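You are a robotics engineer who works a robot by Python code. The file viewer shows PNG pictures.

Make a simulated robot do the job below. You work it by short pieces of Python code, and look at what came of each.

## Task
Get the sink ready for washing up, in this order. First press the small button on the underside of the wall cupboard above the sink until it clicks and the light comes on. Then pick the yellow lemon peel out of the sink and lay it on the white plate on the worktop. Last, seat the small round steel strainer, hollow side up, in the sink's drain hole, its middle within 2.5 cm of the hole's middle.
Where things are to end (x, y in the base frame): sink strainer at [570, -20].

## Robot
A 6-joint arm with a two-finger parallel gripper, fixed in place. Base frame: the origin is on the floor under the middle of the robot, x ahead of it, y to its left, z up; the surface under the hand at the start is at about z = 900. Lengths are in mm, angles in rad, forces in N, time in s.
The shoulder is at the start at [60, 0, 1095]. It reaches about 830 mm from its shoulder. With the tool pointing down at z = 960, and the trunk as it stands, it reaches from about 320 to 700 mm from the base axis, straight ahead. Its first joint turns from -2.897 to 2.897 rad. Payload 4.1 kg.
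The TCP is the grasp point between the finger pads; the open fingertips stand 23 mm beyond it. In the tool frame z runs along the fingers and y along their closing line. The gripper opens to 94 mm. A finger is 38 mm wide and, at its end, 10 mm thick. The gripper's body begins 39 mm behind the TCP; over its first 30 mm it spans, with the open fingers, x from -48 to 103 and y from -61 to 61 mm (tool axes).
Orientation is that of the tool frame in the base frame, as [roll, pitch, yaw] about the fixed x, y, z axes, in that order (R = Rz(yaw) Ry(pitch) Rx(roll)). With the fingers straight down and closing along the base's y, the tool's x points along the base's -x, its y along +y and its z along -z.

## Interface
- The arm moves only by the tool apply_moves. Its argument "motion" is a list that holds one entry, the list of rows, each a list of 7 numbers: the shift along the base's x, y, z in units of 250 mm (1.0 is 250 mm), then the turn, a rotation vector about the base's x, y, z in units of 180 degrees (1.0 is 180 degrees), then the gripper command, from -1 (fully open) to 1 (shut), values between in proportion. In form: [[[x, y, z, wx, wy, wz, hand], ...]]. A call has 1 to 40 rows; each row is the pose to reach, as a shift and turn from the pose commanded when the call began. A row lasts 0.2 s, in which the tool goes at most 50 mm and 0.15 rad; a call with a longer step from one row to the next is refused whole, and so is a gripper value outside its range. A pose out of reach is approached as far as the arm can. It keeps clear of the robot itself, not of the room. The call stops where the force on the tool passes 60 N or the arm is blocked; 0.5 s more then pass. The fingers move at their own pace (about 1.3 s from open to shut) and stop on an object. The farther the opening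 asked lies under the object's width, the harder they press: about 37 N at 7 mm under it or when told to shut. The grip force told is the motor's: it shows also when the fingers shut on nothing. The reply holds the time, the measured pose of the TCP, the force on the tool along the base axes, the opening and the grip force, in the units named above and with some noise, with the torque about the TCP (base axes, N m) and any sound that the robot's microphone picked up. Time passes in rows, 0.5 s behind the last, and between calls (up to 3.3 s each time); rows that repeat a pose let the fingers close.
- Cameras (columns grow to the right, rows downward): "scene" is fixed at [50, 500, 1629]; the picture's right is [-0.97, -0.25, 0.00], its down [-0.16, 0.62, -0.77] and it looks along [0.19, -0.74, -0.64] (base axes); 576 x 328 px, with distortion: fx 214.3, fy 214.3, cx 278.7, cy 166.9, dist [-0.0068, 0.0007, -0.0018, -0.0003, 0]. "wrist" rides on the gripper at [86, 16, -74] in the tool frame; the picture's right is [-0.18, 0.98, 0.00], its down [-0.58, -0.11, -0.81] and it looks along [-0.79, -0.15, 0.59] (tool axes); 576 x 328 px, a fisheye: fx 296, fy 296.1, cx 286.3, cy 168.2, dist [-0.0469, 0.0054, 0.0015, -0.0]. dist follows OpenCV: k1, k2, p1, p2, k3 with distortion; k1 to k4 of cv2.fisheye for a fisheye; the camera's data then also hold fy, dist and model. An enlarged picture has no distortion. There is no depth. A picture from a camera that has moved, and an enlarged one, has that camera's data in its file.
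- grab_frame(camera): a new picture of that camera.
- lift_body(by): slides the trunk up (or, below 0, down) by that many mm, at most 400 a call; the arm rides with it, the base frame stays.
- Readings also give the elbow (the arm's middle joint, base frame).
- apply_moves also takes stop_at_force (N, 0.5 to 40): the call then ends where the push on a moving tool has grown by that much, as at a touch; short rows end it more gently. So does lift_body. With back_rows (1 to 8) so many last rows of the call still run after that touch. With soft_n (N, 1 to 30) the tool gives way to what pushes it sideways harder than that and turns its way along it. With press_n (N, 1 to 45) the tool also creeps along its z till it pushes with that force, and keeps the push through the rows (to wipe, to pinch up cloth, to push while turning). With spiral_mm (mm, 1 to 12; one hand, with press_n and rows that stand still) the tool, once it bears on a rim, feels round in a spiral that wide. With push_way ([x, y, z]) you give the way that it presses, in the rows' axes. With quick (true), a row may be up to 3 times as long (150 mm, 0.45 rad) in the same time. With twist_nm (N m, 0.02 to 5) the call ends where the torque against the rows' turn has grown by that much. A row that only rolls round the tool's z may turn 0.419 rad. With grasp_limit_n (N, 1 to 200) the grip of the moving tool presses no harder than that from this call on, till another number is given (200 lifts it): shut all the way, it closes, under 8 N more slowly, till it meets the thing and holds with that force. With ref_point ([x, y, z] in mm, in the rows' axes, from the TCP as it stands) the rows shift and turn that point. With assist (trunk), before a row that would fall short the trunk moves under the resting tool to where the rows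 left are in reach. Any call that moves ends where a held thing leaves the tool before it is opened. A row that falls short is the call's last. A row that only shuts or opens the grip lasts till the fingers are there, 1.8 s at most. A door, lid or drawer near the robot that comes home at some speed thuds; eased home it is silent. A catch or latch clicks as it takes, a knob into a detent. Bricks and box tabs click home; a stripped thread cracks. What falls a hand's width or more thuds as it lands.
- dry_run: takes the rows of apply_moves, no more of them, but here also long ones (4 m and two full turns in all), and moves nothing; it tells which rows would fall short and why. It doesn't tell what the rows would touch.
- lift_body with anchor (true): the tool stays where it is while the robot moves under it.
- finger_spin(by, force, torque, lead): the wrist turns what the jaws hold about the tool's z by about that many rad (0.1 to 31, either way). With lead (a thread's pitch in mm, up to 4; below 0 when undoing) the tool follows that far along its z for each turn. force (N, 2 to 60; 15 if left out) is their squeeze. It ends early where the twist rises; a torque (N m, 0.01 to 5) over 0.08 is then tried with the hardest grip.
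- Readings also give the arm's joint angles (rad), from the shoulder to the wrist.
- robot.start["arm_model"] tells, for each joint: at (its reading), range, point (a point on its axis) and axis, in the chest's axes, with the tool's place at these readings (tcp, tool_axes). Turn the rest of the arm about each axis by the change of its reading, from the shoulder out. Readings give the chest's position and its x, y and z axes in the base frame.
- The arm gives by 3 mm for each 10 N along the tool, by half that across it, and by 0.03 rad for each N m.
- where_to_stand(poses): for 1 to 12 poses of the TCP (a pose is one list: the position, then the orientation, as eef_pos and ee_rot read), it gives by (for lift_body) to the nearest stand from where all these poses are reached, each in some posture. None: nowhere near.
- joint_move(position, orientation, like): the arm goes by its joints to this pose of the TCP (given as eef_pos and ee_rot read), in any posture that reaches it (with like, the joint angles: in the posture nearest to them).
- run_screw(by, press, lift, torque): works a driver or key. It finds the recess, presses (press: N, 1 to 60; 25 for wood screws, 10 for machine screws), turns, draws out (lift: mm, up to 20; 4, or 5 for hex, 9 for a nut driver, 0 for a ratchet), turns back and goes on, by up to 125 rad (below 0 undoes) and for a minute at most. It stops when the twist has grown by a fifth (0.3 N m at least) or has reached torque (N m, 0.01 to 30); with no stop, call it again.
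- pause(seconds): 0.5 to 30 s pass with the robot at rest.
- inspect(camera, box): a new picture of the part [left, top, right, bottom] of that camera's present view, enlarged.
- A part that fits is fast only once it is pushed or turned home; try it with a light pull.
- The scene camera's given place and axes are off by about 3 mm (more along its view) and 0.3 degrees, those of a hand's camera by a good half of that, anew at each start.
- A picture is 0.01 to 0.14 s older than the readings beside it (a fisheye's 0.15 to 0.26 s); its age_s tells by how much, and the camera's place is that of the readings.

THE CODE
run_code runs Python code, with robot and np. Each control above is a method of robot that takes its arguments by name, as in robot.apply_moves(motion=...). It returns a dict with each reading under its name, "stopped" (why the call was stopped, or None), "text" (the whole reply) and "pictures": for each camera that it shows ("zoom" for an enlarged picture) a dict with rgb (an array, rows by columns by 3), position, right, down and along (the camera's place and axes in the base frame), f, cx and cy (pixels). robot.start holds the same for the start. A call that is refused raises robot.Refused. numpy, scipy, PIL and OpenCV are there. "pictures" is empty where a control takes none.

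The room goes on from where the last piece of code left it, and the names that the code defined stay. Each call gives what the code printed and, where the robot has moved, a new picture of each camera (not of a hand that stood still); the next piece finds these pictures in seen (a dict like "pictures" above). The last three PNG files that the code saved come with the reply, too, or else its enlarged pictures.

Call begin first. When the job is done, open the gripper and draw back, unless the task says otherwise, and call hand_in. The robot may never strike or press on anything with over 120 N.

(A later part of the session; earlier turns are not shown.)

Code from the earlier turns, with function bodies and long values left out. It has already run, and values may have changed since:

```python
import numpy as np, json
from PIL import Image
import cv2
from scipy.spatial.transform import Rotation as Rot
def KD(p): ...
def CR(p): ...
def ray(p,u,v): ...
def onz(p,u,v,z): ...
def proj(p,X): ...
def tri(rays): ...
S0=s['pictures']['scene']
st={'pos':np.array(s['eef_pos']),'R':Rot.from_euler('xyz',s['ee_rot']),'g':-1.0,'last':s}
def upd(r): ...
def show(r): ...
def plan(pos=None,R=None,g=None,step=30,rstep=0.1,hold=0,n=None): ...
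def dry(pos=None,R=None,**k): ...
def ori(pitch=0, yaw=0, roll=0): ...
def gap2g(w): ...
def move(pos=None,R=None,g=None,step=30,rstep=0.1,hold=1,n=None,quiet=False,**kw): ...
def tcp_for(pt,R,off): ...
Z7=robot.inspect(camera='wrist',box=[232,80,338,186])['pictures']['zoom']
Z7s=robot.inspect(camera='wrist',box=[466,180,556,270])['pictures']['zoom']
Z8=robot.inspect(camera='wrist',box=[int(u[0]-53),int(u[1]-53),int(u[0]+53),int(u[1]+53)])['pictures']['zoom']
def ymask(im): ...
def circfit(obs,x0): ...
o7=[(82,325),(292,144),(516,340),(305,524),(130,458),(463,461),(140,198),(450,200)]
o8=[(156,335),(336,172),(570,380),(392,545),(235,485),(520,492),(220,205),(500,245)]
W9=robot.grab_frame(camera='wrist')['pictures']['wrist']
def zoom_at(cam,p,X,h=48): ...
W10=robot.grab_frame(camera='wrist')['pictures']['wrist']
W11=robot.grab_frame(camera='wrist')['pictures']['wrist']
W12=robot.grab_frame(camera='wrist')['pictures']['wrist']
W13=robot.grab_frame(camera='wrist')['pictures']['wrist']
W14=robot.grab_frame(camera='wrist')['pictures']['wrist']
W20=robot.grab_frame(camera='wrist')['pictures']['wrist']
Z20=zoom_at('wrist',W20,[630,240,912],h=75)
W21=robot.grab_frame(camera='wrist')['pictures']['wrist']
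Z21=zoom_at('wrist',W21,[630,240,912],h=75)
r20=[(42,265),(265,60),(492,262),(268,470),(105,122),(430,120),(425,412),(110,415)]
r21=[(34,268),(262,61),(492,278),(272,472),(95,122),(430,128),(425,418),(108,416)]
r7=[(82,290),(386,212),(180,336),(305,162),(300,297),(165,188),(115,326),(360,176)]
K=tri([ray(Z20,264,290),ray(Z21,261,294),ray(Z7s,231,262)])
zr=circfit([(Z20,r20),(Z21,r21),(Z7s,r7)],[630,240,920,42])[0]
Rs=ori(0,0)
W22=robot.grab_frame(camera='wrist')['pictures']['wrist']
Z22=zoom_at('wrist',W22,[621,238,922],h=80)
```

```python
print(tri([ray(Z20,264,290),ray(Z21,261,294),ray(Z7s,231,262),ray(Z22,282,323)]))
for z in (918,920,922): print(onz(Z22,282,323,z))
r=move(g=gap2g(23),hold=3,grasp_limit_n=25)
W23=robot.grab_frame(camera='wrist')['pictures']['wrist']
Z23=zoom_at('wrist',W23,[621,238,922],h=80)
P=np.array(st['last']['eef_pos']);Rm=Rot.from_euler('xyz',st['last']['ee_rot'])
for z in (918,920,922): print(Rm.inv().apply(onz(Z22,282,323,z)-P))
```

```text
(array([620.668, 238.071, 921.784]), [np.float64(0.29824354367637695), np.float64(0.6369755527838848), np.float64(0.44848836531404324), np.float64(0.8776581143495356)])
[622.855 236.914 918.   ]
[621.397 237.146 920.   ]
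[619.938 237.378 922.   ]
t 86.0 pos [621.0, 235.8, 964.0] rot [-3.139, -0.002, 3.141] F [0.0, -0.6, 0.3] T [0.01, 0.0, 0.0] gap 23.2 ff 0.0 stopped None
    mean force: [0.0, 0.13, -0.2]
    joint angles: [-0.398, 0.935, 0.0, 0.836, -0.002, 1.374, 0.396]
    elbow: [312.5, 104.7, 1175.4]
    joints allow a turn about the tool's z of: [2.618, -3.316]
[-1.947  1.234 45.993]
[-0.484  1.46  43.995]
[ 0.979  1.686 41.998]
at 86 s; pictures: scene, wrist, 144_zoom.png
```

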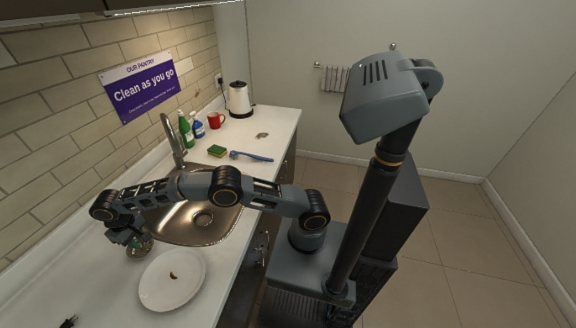

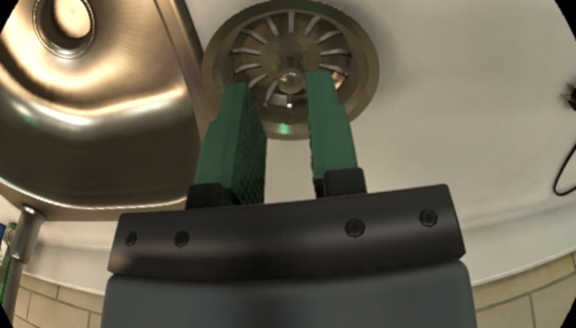

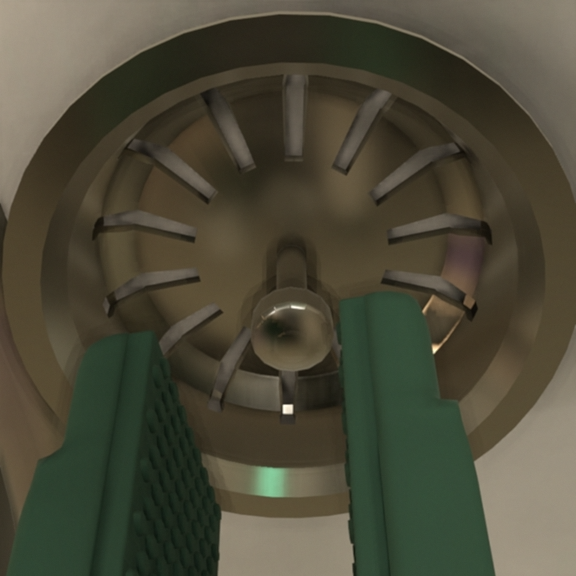

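```python
r=move(st['pos']+[0,3,-10],Rs,step=5,hold=1)
r=move([st['pos'][0],st['pos'][1],931],Rs,step=2,hold=1,stop_at_force=3)
W24=robot.grab_frame(camera='wrist')['pictures']['wrist']
Z24=zoom_at('wrist',W24,[621,238,916],h=100)
```

```text
t 86.8 pos [620.2, 238.4, 955.0] rot [-3.139, -0.002, 3.141] F [0.4, 1.0, 1.1] T [0.0, -0.03, -0.01] gap 23.2 ff 0.1 stopped None
    joint angles: [-0.401, 0.939, 0.0, 0.859, -0.002, 1.347, 0.401]
    elbow: [310.8, 106.6, 1171.5]
    joints allow a turn about the tool's z of: [2.618, -3.316]
t 89.4 pos [619.5, 239.2, 934.1] rot [-3.139, -0.005, -3.141] F [-0.8, -0.1, -0.2] T [0.01, -0.01, -0.03] gap 23.2 ff 0.1 stopped None
    joint angles: [-0.405, 0.953, 0.0, 0.895, -0.002, 1.297, 0.405]
    elbow: [311.7, 109.3, 1167.9]
    joints allow a turn about the tool's z of: [2.618, -3.316]
at 89 s; pictures: scene, wrist, 149_zoom.png
```

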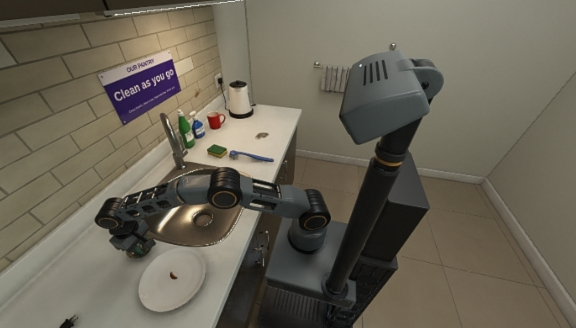

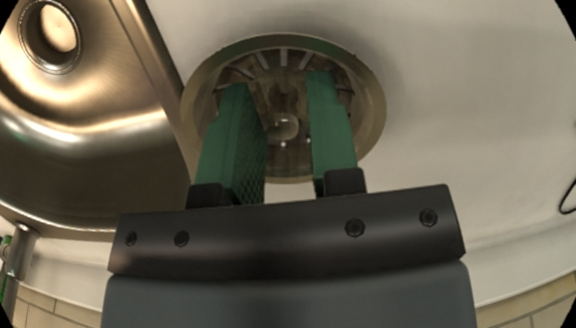

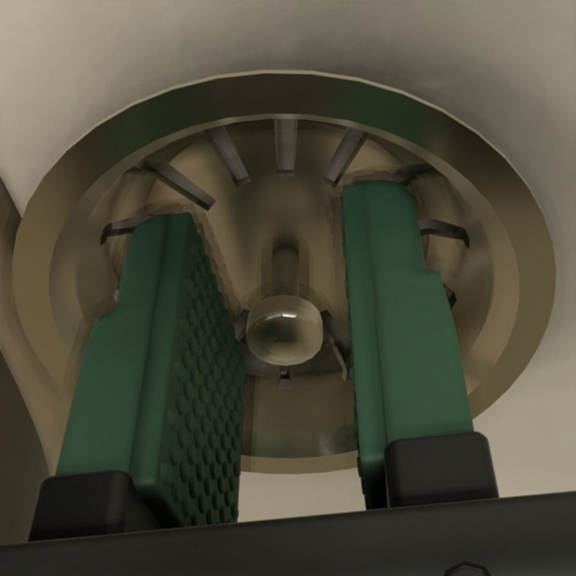

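```python
r=move(g=1.0,hold=4,grasp_limit_n=15)
zgrip=r['eef_pos'][2]
r=move(st['pos']+[0,0,25],Rs,step=5,hold=3)
W25=robot.grab_frame(camera='wrist')['pictures']['wrist']
Z25=zoom_at('wrist',W25,st['pos']+[0,0,-15],h=110)
Zs=zoom_at('scene',S0,st['pos']+[0,0,-20],h=30)
```

```text
t 91.4 pos [620.7, 239.0, 933.3] rot [-3.14, -0.005, -3.141] F [-0.1, -0.3, -0.2] T [0.03, 0.03, 0.01] gap 11.9 ff 13.6 stopped None
    mean force: [0.03, -0.06, 0.41]
    joint angles: [-0.403, 0.953, 0.0, 0.894, 0.0, 1.299, 0.401]
    elbow: [311.7, 109.3, 1167.9]
    joints allow a turn about the tool's z of: [2.618, -3.316]
t 93.1 pos [622.2, 239.0, 958.5] rot [-3.14, -0.005, -3.141] F [-0.2, 1.3, 0.5] T [0.02, 0.0, -0.04] gap 11.9 ff 14.0 stopped None
    mean force: [0.47, 0.03, -0.16]
    joint angles: [-0.403, 0.942, 0.0, 0.841, 0.0, 1.361, 0.403]
    elbow: [312.7, 107.5, 1171.7]
    joints allow a turn about the tool's z of: [2.618, -3.316]
at 93 s; pictures: scene, wrist, 154_zoom.png, 155_zoom.png
```

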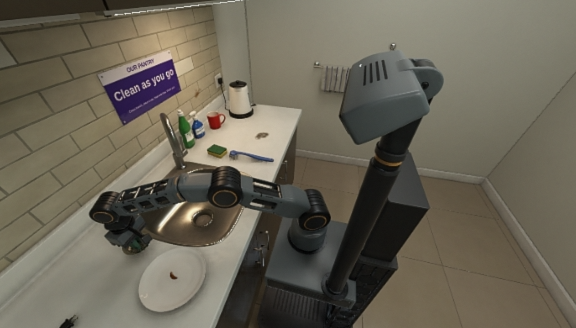

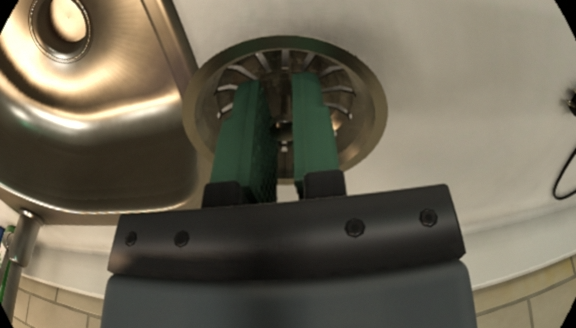

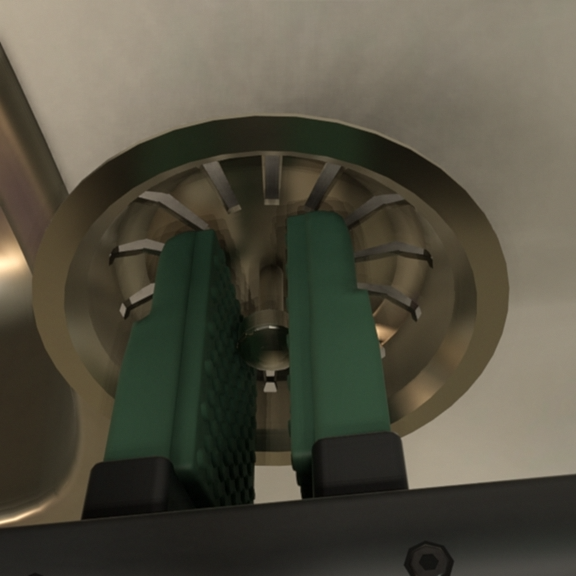

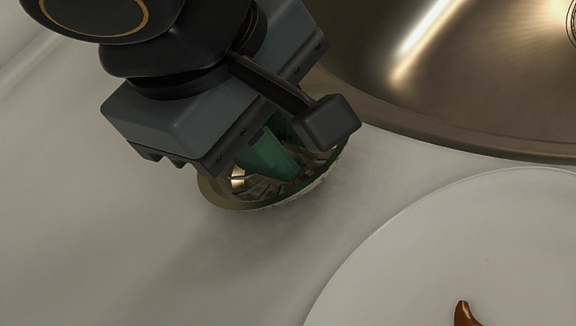

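```python
r=move([610,225,972],Rs,step=10,hold=0,quiet=True)
r=move([530,50,972],Rs,step=20,hold=0)
r=move([525,25,900],Rs,step=15,hold=1)
W26=robot.grab_frame(camera='wrist')['pictures']['wrist']
r=move([525,15,830],Rs,step=12,hold=2,stop_at_force=6)
W27=robot.grab_frame(camera='wrist')['pictures']['wrist']
Zs=robot.inspect(camera='scene',box=[130,110,270,250])['pictures']['zoom']
```

```text
t 96.6 pos [529.9, 49.4, 973.0] rot [-3.141, -0.001, -3.141] F [0.1, 0.0, -0.7] T [0.0, -0.03, 0.01] gap 11.9 ff 13.7 stopped None
    joint angles: [-0.105, 0.424, 0.0, 1.662, 0.0, 1.058, 0.103]
    elbow: [219.8, 16.1, 1286.0]
    joints allow a turn about the tool's z of: [2.793, -2.967]
t 98.3 pos [525.9, 23.1, 901.6] rot [-3.139, -0.003, -3.139] F [0.4, 0.2, -0.6] T [0.02, -0.01, 0.02] gap 11.9 ff 14.4 stopped None
    joint angles: [-0.051, 0.522, 0.0, 1.756, -0.002, 0.867, 0.049]
    elbow: [247.8, 11.0, 1269.1]
    joints allow a turn about the tool's z of: [2.967, -2.967]
t 101.7 pos [523.5, 14.1, 831.4] rot [-3.139, -0.003, -3.141] F [1.1, -0.2, -0.1] T [0.0, 0.03, 0.0] gap 11.9 ff 14.2 stopped None
    mean force: [-0.09, -0.05, -0.88]
    joint angles: [-0.03, 0.654, 0.0, 1.784, -0.002, 0.707, 0.03]
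    elbow: [281.3, 5.8, 1240.6]
    joints allow a turn about the tool's z of: [2.967, -2.967]
at 102 s; pictures: scene, wrist, 163_zoom.png
```

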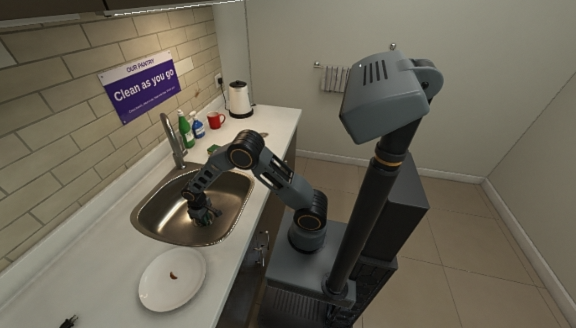

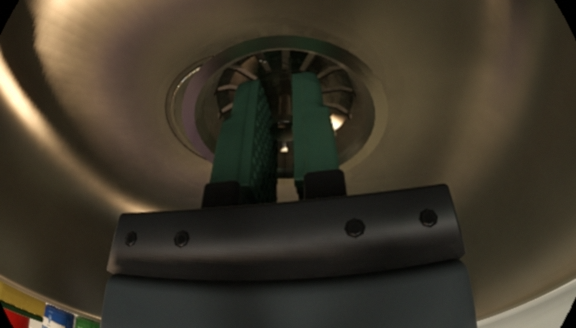

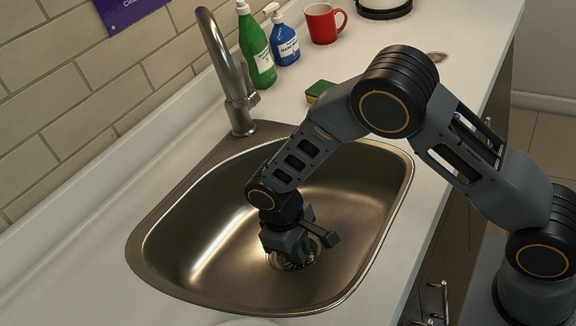

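```python
for Z,uv in [(Z7,(303,305)),(Z8,(383,334)),(W9,(376,37)),(W10,(401,50)),(W11,(411,68)),(W12,(416,75)),(W14,(409,57))]:
    print(onz(Z,*uv,740))
r=move([566,-24,818],Rs,step=8,hold=2,stop_at_force=5)
W28=robot.grab_frame(camera='wrist')['pictures']['wrist']
Z28=zoom_at('wrist',W28,[566,-24,780],h=110)
im=Z28['rgb'].copy()
for a in np.linspace(0,2*np.pi,36):
    u=proj(Z28,[566+55*np.cos(a),-24+55*np.sin(a),762])[0]; cv2.circle(im,(int(u[0]),int(u[1])),1,(255,0,0),-1)
    u=proj(Z28,np.array(r['eef_pos'])+[44.6*np.cos(a),44.6*np.sin(a),-15])[0]; cv2.circle(im,(int(u[0]),int(u[1])),1,(0,255,255),-1)
Image.fromarray(np.clip(im*1.6,0,255).astype(np.uint8)).save('a.png')
```

```text
[569.377 -24.343 740.   ]
[567.083 -25.076 740.   ]
[566.447 -26.117 740.   ]
[565.79  -23.681 740.   ]
[565.398 -24.71  740.   ]
[565.783 -25.329 740.   ]
[566.932 -26.374 740.   ]
t 104.8 pos [566.7, -26.1, 819.3] rot [-3.139, -0.003, -3.141] F [-0.4, 1.0, 0.0] T [-0.01, -0.01, -0.03] gap 11.9 ff 14.2 stopped None
    mean force: [-0.08, 0.34, -0.08]
    joint angles: [0.051, 0.782, 0.0, 1.585, -0.002, 0.778, -0.051]
    elbow: [303.2, -11.8, 1214.4]
    joints allow a turn about the tool's z of: [2.967, -2.967]
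at 105 s; pictures: scene, wrist, a.png
```

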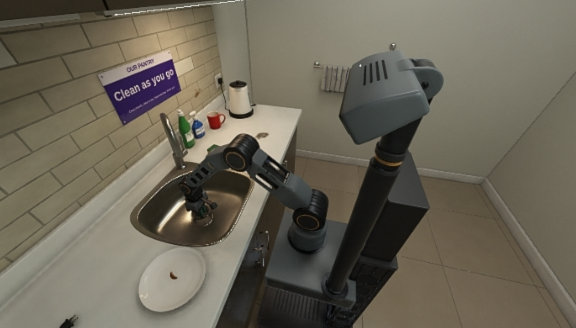

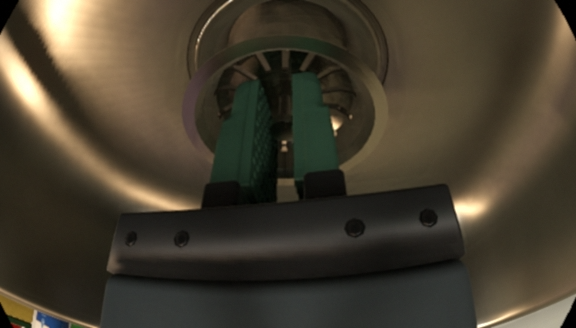

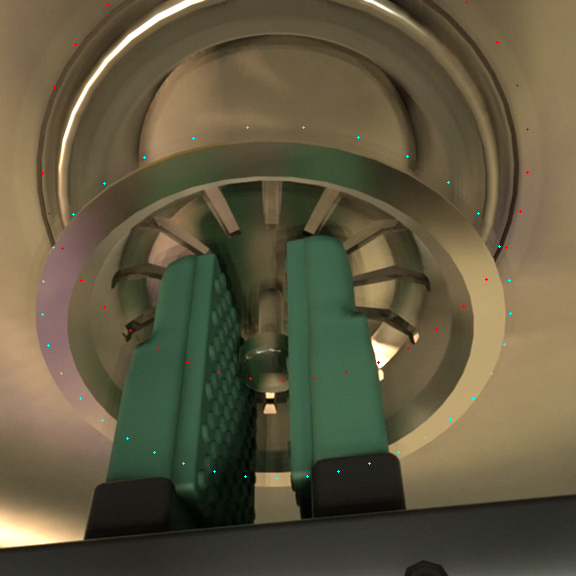

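```python
r=move(st['pos']+[-1.5,1.7,-18],Rs,step=6,hold=1,stop_at_force=3)
W29=robot.grab_frame(camera='wrist')['pictures']['wrist']
Z29=zoom_at('wrist',W29,[566,-24,770],h=130)
r=move([st['pos'][0],st['pos'][1],768],Rs,step=1.5,hold=0,stop_at_force=3)
W30=robot.grab_frame(camera='wrist')['pictures']['wrist']
Z30=zoom_at('wrist',W30,[566,-24,762],h=130)
Image.fromarray(np.clip(np.hstack([Z29['rgb'],Z30['rgb']])*1.7,0,255).astype(np.uint8)).save('a.png')
```

```text
t 106.0 pos [563.5, -22.6, 803.0] rot [-3.139, -0.003, -3.141] F [-0.1, -0.2, -1.0] T [0.01, -0.01, -0.01] gap 11.9 ff 14.5 stopped None
    joint angles: [0.047, 0.813, 0.0, 1.592, -0.002, 0.742, -0.047]
    elbow: [312.9, -8.0, 1205.5]
    joints allow a turn about the tool's z of: [2.967, -2.967]
t 110.8 pos [563.1, -24.3, 775.8] rot [-3.141, -0.003, -3.141] F [1.6, -0.3, 0.5] T [-0.02, 0.0, 0.0] gap 12.0 ff 14.2 stopped stopped in row 21: the force on the tool changed by as much as was asked; the commanded pose now lies on the row's line, as far along as the tool got
    joint angles: [0.047, 0.874, 0.0, 1.578, -0.002, 0.691, -0.047]
    elbow: [321.4, -10.8, 1187.9]
    joints allow a turn about the tool's z of: [2.967, -2.967]
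    stopped in row 21: the force on the tool changed by as much as was asked; the commanded pose now lies on the row's line, as far along as the tool got
at 111 s; pictures: scene, wrist, a.png
```

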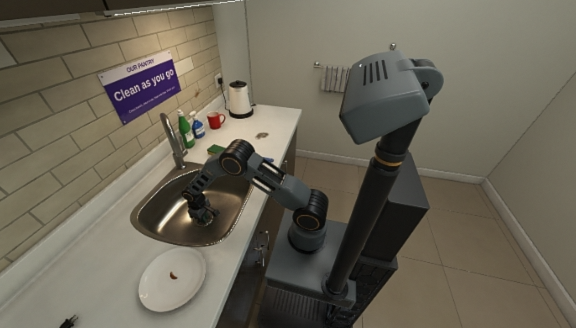

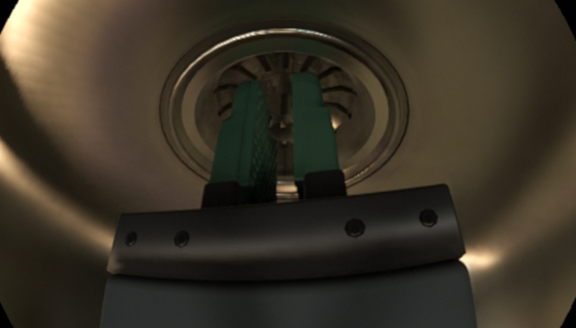

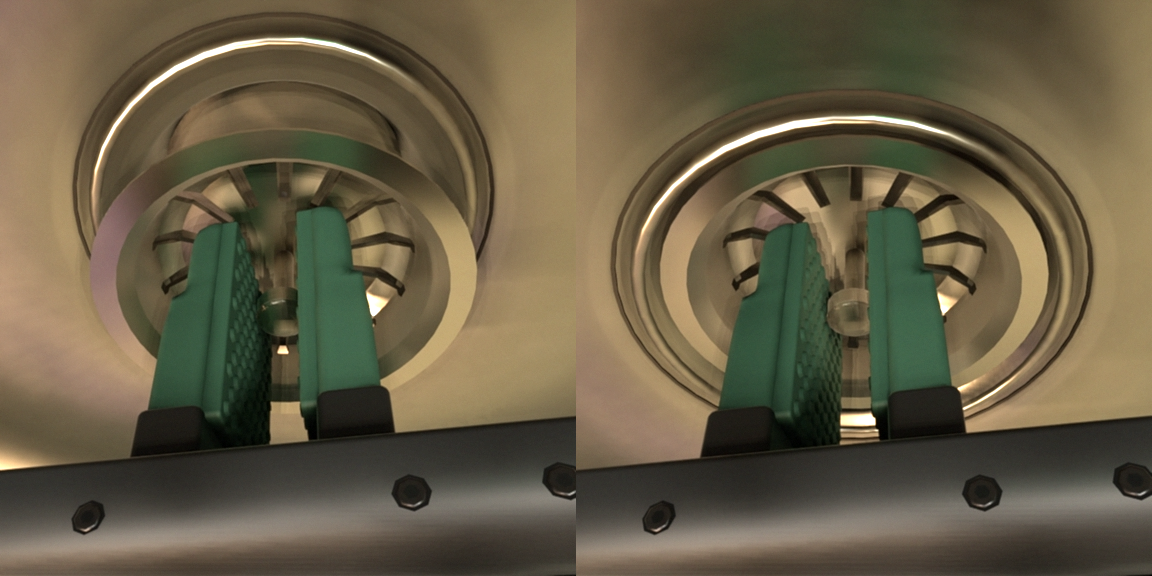

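```python
r=move(g=gap2g(22),hold=3)
r=move(st['pos']+[0,0,42],Rs,step=6,hold=1)
r=move([520,10,830],Rs,step=15,hold=1,g=gap2g(60))
r=move([480,10,900],ori(-10),step=15,hold=2,g=-1.0)
W31=robot.grab_frame(camera='wrist')['pictures']['wrist']
Z31=zoom_at('wrist',W31,[566,-24,762],h=80)
```

```text
t 111.9 pos [563.1, -24.3, 775.7] rot [-3.141, -0.003, -3.141] F [0.2, 0.3, 0.3] T [0.03, 0.01, -0.03] gap 22.1 ff 0.1 stopped None
    mean force: [0.18, -0.06, 0.13]
    joint angles: [0.047, 0.874, 0.0, 1.578, -0.002, 0.691, -0.047]
    elbow: [327.4, -13.1, 1187.8]
    joints allow a turn about the tool's z of: [2.967, -2.967]
t 113.7 pos [565.7, -23.9, 817.9] rot [-3.141, -0.003, -3.139] F [0.2, 0.5, -0.4] T [0.02, 0.02, 0.02] gap 22.1 ff 0.1 stopped None
    joint angles: [0.047, 0.787, 0.0, 1.588, -0.002, 0.77, -0.047]
    elbow: [303.5, -12.8, 1208.7]
    joints allow a turn about the tool's z of: [2.967, -2.967]
t 114.9 pos [521.2, 9.3, 831.4] rot [3.141, 0.004, 3.136] F [0.2, 0.6, -0.1] T [0.0, 0.0, 0.0] gap 60.1 ff 0.1 stopped None
    joint angles: [-0.023, 0.649, 0.0, 1.799, 0.0, 0.688, 0.028]
    elbow: [278.0, 4.6, 1244.8]
    joints allow a turn about the tool's z of: [2.967, -2.967]
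t 116.6 pos [481.3, 10.0, 897.7] rot [3.139, -0.172, 3.136] F [0.3, 0.2, -0.3] T [0.0, 0.0, 0.0] gap 94.1 ff 0.0 stopped None
    mean force: [-0.37, 0.06, 0.56]
    joint angles: [-0.023, 0.492, 0.0, 1.824, 0.009, 0.998, 0.023]
    elbow: [238.5, 3.5, 1276.6]
    joints allow a turn about the tool's z of: [2.967, -2.967]
at 117 s; pictures: scene, wrist, 181_zoom.png
```

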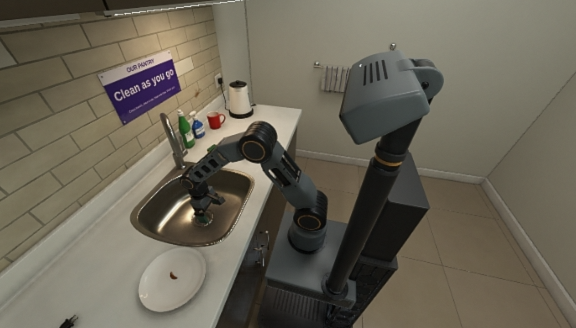

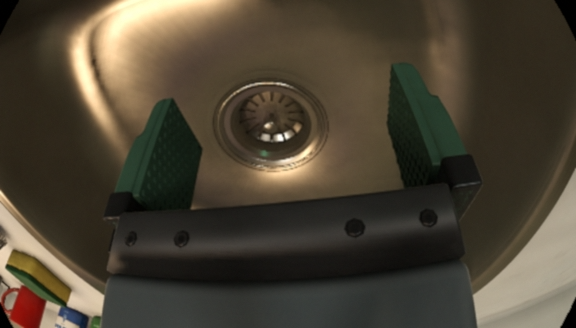

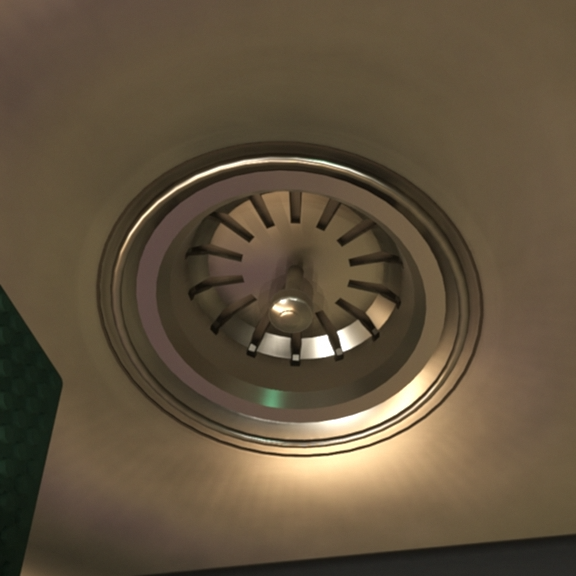

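```python
print('strainer middle',circfit([(Z31,[(136,293),(445,298),(290,171),(290,422),(180,204),(400,207),(180,380),(403,383)])],[566,-24,760,44.6])[0], onz(Z31,291,315,764))
r=move([440,10,1040],ori(0),step=20,hold=0)
r=move([400,0,1180],ori(0),step=25,hold=2)
r=robot.pause(seconds=3);show(r)
robot.inspect(camera='scene',box=[110,150,270,320])
robot.inspect(camera='scene',box=[146,252,200,300])
robot.inspect(camera='scene',box=[60,0,300,170])
```

```text
strainer middle [408.8  25.6 987.1   0. ] [565.878 -25.976 764.   ]
t 118.7 pos [439.0, 10.6, 1038.0] rot [3.137, 0.001, 3.136] F [0.1, -0.2, -0.4] T [0.0, 0.03, -0.01] gap 94.1 ff 0.0 stopped None
    joint angles: [-0.026, 0.073, 0.0, 1.934, 0.003, 1.133, 0.03]
    elbow: [119.0, 0.2, 1324.8]
    joints allow a turn about the tool's z of: [2.967, -2.967]
t 120.5 pos [402.6, -0.4, 1179.9] rot [3.137, 0.001, 3.136] F [0.9, 0.7, 0.0] T [0.03, -0.04, 0.03] gap 94.1 ff 0.2 stopped None
    mean force: [0.05, 0.14, 0.37]
    joint angles: [0.005, -0.103, 0.0, 1.703, 0.003, 1.541, 0.0]
    elbow: [63.2, -1.4, 1329.6]
    joints allow a turn about the tool's z of: [2.967, -2.967]
t 123.5 pos [402.7, -0.3, 1179.9] rot [3.137, 0.001, 3.136] F [-0.5, -0.5, -0.3] T [0.01, 0.01, 0.01] gap 94.1 ff 0.1 stopped None
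    mean force: [0.14, -0.12, 0.23]
    joint angles: [0.005, -0.101, 0.0, 1.702, 0.003, 1.541, 0.0]
    elbow: [63.2, -1.4, 1329.6]
at 124 s; pictures: scene, wrist, 186_zoom.png, 187_zoom.png, 188_zoom.png
```

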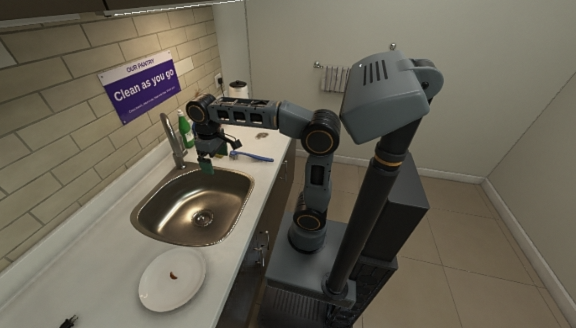

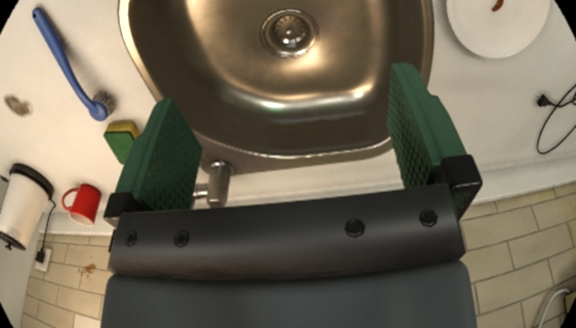

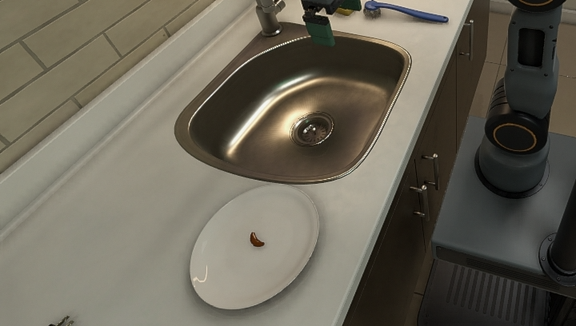

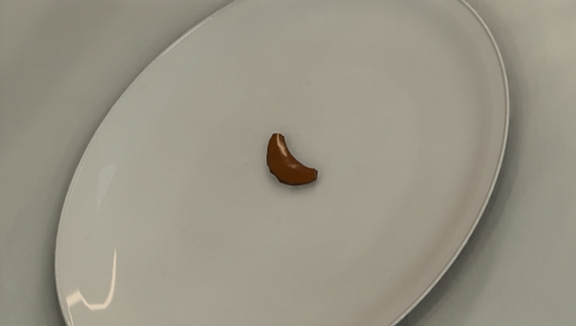

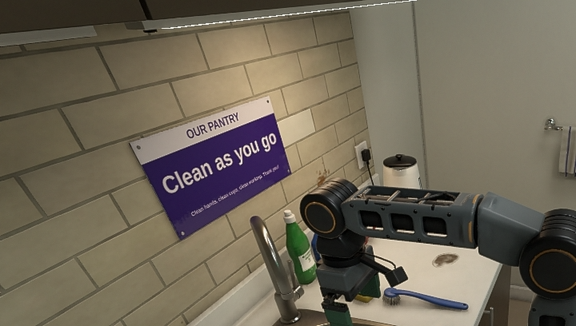

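Request:
hand_in()

```text
Handed in.
```

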